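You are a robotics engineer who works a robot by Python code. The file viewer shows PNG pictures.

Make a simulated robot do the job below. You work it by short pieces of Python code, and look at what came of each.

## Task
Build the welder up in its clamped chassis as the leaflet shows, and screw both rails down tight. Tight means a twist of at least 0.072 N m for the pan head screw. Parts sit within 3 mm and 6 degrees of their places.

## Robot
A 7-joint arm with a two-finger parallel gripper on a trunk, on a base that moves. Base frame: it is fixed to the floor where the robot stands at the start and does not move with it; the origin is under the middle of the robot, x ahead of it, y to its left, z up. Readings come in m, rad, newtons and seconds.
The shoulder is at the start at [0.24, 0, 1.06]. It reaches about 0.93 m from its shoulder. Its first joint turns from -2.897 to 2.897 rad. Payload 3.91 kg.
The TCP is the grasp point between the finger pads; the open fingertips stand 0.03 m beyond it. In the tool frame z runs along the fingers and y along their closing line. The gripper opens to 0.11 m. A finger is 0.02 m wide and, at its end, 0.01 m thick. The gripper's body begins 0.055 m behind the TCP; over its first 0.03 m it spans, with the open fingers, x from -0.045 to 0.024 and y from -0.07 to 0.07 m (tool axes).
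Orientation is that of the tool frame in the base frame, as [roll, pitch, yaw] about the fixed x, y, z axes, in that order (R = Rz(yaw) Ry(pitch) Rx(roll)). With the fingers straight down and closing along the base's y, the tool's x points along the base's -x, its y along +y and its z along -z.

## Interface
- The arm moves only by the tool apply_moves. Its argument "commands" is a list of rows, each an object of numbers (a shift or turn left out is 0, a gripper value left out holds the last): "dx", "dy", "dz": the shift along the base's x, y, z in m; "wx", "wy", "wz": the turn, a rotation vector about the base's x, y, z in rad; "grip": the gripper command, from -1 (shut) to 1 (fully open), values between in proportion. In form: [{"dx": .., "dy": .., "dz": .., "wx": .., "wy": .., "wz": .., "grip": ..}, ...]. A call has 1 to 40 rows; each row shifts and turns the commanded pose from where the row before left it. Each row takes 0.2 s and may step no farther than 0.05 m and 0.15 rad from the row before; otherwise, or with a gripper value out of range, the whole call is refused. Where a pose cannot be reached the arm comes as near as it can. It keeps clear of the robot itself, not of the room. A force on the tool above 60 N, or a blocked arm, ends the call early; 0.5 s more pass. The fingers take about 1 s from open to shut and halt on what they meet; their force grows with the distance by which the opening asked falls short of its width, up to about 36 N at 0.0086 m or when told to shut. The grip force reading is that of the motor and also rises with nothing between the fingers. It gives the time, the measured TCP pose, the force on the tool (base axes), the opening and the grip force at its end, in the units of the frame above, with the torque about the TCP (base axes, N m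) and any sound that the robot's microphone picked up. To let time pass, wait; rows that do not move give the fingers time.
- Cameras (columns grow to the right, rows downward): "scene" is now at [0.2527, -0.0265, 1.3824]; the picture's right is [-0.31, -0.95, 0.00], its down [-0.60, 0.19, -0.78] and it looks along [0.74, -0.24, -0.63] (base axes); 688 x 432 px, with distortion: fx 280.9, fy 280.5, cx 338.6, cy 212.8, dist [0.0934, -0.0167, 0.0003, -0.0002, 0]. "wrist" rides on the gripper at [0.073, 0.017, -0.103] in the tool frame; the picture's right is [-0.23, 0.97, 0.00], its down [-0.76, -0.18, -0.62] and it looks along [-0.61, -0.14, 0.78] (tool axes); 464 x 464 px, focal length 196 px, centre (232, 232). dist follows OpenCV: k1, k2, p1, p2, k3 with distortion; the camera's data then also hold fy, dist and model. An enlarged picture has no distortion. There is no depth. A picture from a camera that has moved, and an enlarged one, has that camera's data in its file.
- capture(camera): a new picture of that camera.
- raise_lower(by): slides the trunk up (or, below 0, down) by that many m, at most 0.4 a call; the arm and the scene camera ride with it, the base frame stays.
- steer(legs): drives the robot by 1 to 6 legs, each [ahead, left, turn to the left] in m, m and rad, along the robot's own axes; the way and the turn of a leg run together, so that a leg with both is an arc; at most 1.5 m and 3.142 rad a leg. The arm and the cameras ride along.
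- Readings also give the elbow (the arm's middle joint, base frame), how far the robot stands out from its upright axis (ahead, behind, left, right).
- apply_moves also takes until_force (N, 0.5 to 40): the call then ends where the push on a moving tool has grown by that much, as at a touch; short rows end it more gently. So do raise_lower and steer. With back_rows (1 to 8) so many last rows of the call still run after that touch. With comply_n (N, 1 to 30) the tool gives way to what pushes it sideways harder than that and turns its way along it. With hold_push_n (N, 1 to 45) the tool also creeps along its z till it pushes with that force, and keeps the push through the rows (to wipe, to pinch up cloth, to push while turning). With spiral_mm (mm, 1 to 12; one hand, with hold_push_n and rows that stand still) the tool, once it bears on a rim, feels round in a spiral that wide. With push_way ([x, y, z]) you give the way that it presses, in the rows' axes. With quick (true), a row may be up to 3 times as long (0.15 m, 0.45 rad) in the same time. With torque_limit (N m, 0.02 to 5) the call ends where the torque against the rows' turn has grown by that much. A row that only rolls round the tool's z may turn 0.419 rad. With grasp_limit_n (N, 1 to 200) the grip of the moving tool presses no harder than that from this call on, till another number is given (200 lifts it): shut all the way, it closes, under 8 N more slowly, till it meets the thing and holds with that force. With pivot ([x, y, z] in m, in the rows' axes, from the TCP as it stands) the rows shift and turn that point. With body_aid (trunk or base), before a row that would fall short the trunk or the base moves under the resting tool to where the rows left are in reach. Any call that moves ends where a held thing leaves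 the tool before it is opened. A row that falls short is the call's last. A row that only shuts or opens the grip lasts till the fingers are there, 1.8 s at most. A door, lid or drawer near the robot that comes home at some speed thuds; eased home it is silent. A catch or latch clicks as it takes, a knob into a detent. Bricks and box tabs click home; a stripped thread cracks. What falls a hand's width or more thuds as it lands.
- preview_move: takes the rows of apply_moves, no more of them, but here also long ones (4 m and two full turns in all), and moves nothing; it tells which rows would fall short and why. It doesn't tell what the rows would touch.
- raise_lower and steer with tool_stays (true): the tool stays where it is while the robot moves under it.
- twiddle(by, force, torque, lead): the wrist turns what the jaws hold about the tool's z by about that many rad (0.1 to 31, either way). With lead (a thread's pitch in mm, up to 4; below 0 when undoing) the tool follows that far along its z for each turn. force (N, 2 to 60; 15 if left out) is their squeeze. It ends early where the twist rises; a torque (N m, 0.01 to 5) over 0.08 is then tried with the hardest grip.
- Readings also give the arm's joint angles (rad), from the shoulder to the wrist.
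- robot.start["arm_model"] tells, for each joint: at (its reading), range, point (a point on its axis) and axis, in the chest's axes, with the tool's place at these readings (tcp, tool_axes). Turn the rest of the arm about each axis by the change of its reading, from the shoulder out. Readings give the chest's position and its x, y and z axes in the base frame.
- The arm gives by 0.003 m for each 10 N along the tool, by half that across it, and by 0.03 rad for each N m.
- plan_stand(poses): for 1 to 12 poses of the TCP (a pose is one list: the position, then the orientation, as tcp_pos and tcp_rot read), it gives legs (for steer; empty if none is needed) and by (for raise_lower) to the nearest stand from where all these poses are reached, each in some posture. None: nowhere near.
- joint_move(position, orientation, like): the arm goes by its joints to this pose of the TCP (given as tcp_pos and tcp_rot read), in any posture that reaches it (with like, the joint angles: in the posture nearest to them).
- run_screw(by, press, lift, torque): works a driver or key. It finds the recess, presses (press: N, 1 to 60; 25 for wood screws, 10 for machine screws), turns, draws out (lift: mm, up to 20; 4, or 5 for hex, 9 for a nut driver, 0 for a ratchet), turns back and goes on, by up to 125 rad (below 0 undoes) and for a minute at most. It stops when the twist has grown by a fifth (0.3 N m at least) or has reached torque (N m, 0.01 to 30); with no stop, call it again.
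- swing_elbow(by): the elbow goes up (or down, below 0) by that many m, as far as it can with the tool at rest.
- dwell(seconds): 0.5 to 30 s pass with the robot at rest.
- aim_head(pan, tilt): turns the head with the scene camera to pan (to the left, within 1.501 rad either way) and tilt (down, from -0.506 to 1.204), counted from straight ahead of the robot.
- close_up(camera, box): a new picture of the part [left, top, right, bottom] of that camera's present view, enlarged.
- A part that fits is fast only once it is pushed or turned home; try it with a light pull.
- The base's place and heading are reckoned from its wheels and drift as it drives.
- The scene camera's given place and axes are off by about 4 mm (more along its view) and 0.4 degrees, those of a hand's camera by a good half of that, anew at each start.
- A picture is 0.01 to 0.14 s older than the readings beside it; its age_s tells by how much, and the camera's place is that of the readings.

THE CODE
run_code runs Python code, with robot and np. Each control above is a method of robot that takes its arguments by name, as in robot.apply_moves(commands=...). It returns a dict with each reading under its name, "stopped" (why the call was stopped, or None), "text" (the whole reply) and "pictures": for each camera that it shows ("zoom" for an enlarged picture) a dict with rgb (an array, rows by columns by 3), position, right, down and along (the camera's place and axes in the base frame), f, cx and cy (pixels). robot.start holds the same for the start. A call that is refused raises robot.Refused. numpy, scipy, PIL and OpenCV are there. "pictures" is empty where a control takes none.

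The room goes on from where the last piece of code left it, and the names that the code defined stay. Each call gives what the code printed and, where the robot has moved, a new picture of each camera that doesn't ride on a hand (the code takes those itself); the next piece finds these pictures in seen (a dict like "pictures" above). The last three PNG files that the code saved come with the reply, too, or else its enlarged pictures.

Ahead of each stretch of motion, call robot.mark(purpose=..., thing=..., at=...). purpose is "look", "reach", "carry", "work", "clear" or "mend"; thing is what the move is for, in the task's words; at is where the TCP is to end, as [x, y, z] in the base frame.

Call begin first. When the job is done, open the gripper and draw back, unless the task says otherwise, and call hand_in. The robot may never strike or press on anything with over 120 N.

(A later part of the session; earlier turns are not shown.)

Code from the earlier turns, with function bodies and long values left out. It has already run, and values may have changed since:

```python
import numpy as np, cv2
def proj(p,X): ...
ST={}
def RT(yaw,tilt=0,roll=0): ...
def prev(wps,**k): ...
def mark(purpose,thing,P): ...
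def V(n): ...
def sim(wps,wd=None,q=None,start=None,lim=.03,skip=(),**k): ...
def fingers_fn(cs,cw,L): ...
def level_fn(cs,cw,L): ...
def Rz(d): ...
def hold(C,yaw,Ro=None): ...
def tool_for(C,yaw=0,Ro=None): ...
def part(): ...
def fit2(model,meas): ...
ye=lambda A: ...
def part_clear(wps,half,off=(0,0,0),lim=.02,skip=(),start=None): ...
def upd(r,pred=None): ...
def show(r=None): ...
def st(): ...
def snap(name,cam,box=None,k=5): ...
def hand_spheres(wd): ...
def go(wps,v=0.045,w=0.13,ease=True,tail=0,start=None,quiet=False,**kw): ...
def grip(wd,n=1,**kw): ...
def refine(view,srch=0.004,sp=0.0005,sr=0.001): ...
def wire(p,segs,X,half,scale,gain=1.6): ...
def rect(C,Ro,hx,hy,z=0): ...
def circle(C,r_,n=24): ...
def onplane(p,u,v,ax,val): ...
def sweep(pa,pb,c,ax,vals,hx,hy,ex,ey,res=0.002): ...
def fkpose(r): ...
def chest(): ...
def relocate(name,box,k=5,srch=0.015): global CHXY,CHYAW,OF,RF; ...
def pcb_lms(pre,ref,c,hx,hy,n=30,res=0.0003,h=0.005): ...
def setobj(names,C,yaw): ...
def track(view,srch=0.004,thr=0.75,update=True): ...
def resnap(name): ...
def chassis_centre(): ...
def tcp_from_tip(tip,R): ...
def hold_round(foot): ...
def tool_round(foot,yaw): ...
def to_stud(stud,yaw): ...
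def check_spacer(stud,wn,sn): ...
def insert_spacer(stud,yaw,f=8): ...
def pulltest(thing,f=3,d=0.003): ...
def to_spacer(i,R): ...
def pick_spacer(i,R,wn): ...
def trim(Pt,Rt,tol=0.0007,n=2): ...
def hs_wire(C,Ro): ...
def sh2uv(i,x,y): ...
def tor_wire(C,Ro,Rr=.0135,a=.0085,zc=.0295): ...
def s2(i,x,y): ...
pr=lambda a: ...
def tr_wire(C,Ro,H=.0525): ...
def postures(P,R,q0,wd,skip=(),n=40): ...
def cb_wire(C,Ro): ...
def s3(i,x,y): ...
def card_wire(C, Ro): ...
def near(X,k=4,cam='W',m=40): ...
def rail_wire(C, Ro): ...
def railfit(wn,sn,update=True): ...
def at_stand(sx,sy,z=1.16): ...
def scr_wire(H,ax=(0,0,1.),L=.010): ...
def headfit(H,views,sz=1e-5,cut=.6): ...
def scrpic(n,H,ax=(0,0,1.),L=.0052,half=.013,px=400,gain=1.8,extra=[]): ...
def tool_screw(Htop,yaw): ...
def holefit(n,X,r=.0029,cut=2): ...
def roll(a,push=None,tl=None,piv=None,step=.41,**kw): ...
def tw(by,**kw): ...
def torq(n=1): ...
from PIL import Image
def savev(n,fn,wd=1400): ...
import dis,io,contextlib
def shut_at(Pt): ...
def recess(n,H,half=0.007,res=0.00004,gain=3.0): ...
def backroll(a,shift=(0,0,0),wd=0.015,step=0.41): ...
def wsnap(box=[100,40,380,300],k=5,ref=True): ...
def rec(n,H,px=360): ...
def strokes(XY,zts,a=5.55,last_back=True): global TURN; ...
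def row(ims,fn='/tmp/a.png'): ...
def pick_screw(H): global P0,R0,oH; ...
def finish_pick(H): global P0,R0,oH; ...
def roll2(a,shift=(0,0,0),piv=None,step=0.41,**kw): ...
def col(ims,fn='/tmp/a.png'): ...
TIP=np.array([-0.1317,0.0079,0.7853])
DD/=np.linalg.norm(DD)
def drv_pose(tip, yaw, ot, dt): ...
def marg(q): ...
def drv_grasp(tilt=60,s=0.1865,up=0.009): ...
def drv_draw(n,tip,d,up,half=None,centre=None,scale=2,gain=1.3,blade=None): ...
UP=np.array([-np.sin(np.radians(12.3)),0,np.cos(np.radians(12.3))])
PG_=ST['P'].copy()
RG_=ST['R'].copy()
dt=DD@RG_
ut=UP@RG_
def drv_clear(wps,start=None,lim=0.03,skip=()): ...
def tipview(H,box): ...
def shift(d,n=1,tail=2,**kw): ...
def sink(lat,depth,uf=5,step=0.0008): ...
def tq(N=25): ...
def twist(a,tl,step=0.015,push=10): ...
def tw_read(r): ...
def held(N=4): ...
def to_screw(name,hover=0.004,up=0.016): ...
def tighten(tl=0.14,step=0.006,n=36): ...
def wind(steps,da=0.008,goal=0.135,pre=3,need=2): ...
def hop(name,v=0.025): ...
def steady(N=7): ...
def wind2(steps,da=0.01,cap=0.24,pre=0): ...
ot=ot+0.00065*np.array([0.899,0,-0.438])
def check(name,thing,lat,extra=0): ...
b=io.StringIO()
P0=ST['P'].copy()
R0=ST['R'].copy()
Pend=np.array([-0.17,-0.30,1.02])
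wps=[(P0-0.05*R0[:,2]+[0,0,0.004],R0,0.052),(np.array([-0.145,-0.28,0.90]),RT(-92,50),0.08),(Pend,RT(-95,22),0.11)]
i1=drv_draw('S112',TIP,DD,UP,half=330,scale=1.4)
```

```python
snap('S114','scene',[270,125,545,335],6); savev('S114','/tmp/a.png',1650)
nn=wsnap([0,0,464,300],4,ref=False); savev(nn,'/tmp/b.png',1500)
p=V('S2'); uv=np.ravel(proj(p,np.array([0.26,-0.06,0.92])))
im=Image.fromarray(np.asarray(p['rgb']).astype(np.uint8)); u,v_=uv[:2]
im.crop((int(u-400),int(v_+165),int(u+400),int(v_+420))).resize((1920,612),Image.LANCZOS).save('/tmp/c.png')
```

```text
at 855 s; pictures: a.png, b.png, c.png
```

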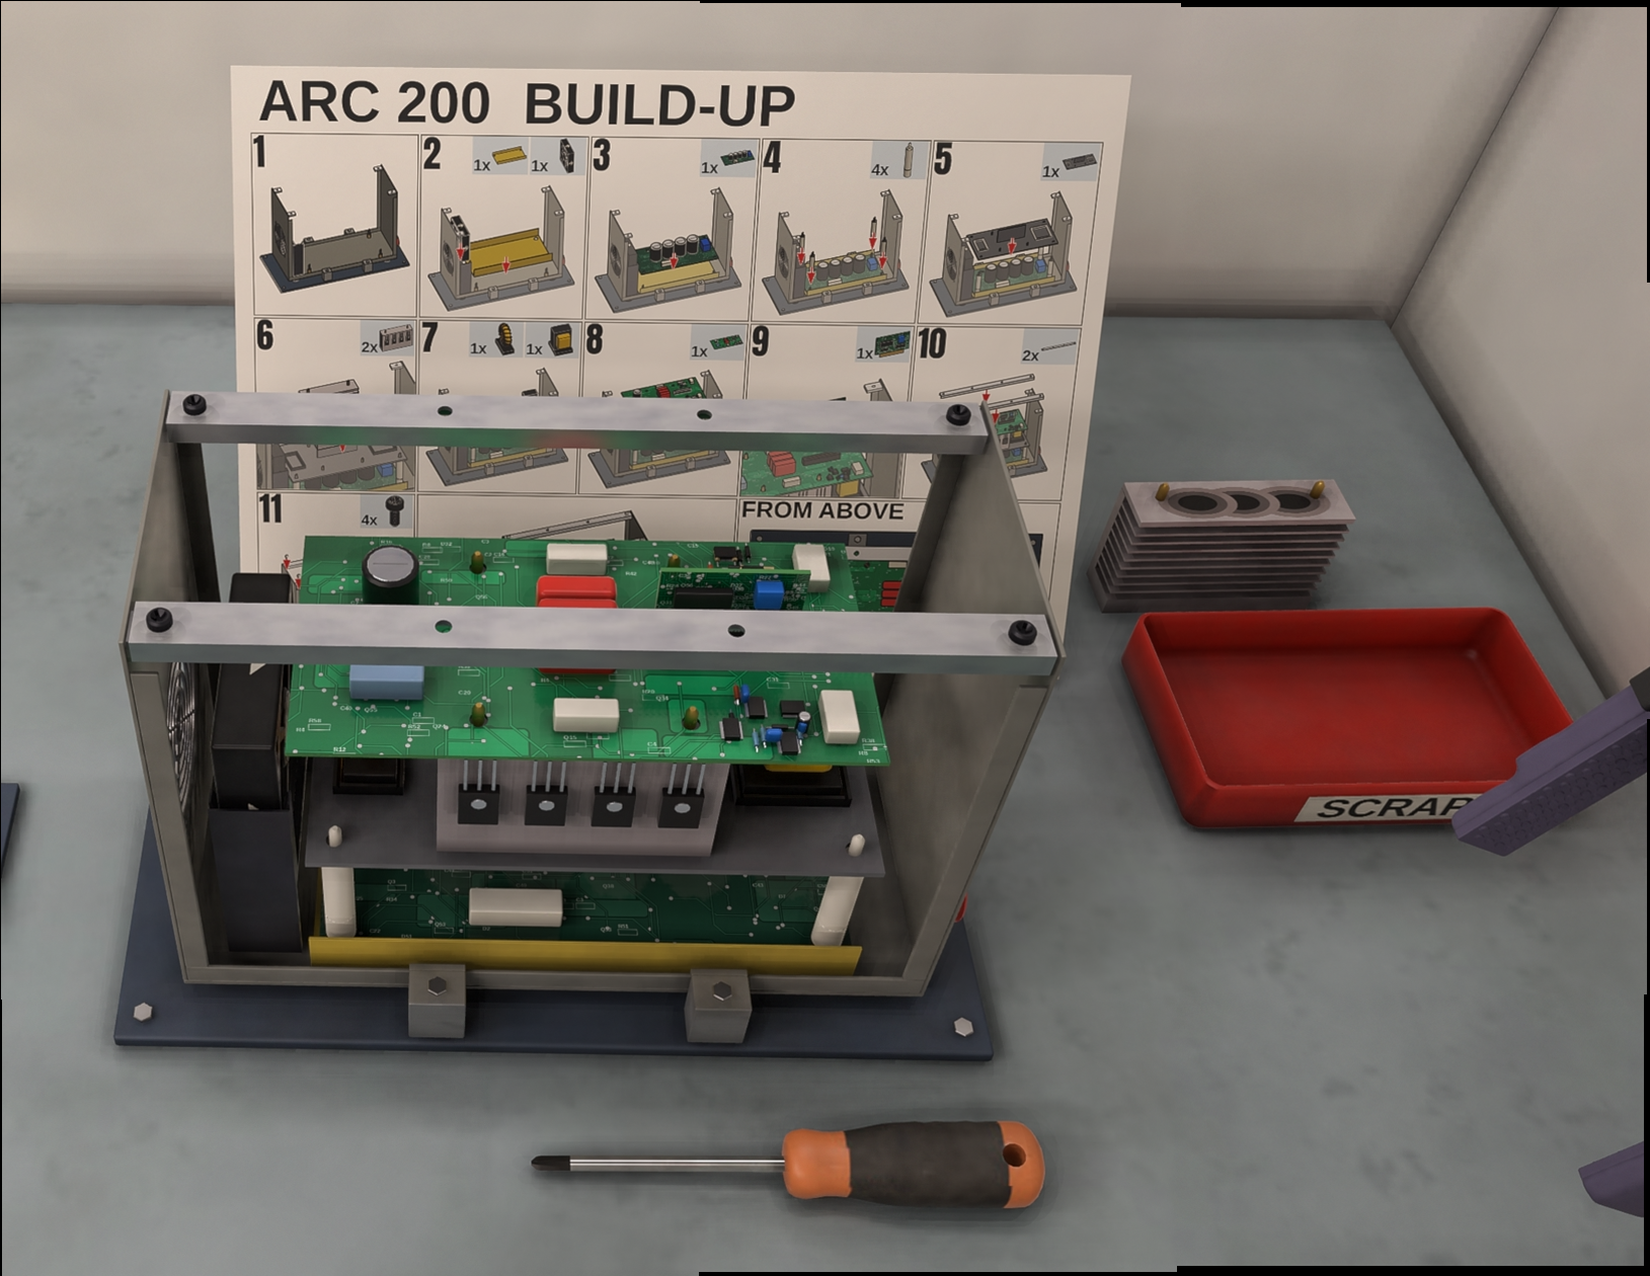

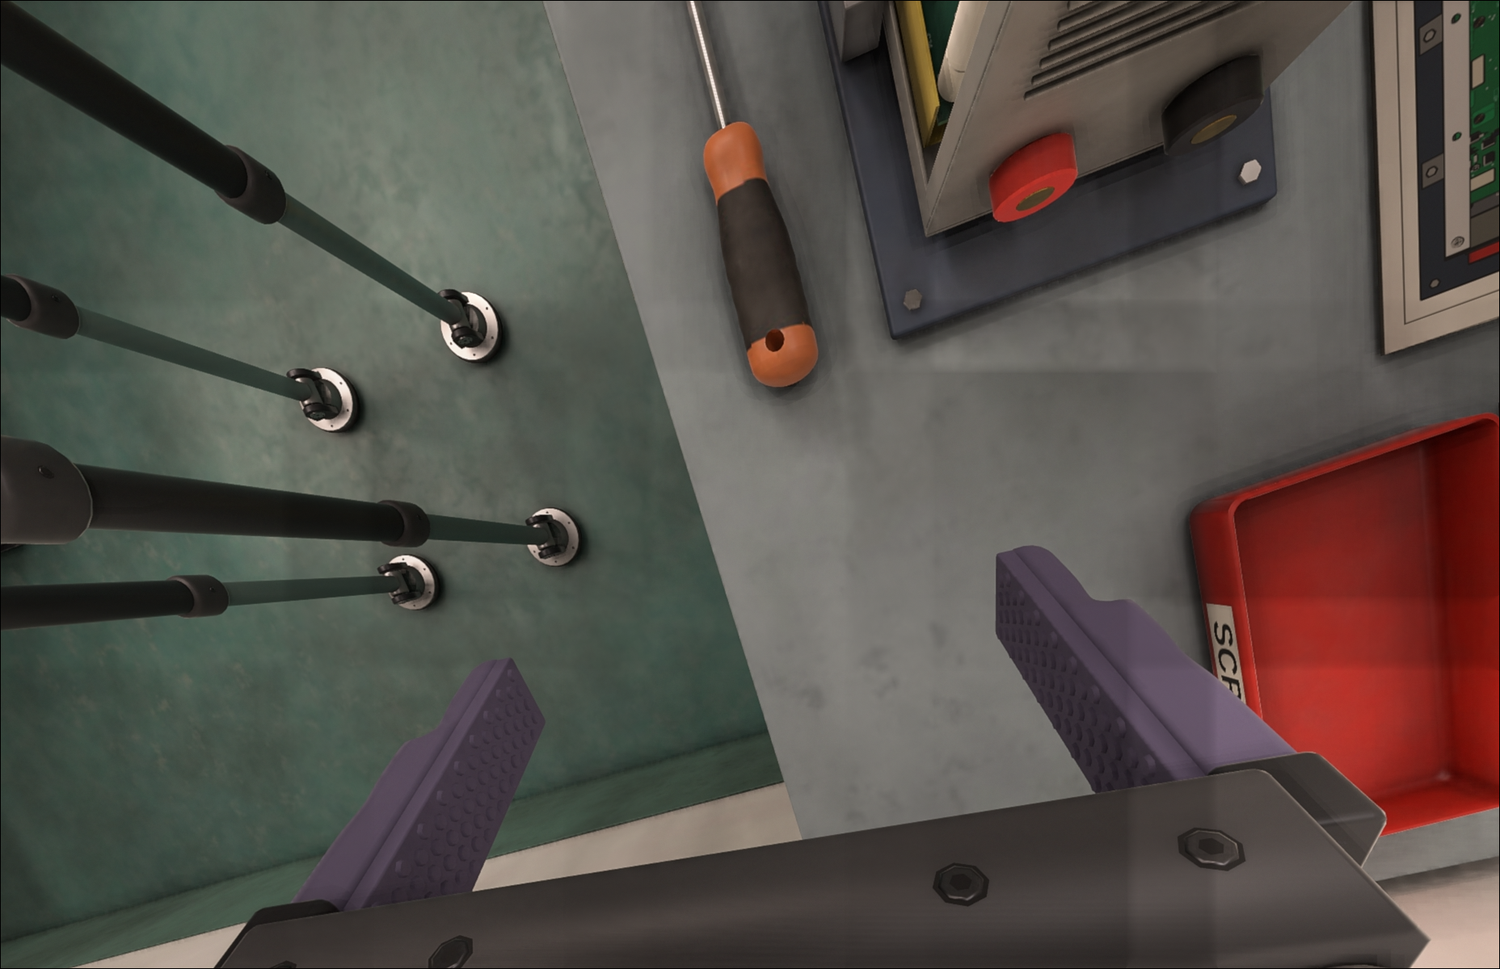

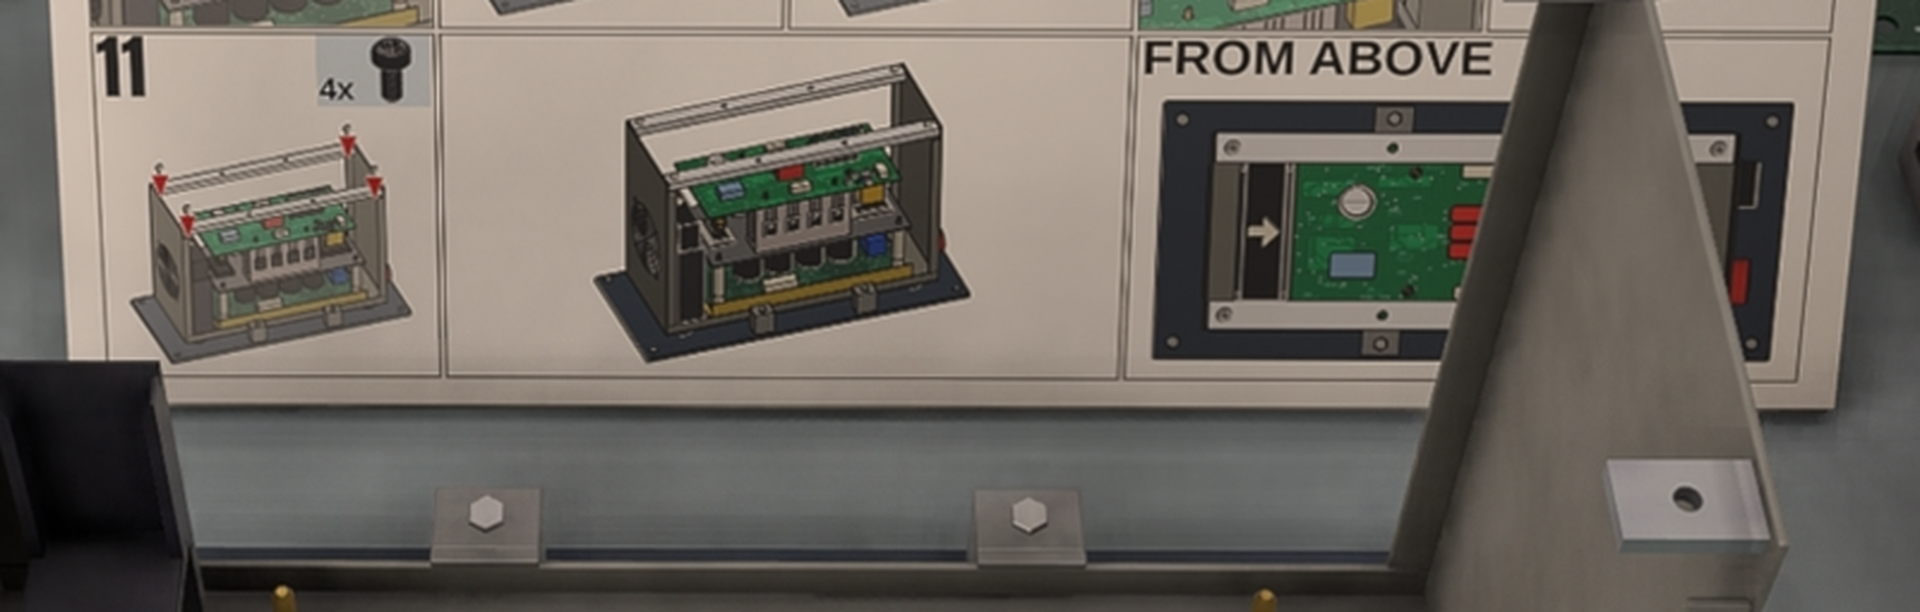

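Request:
hand_in()

```text
Handed in.
```

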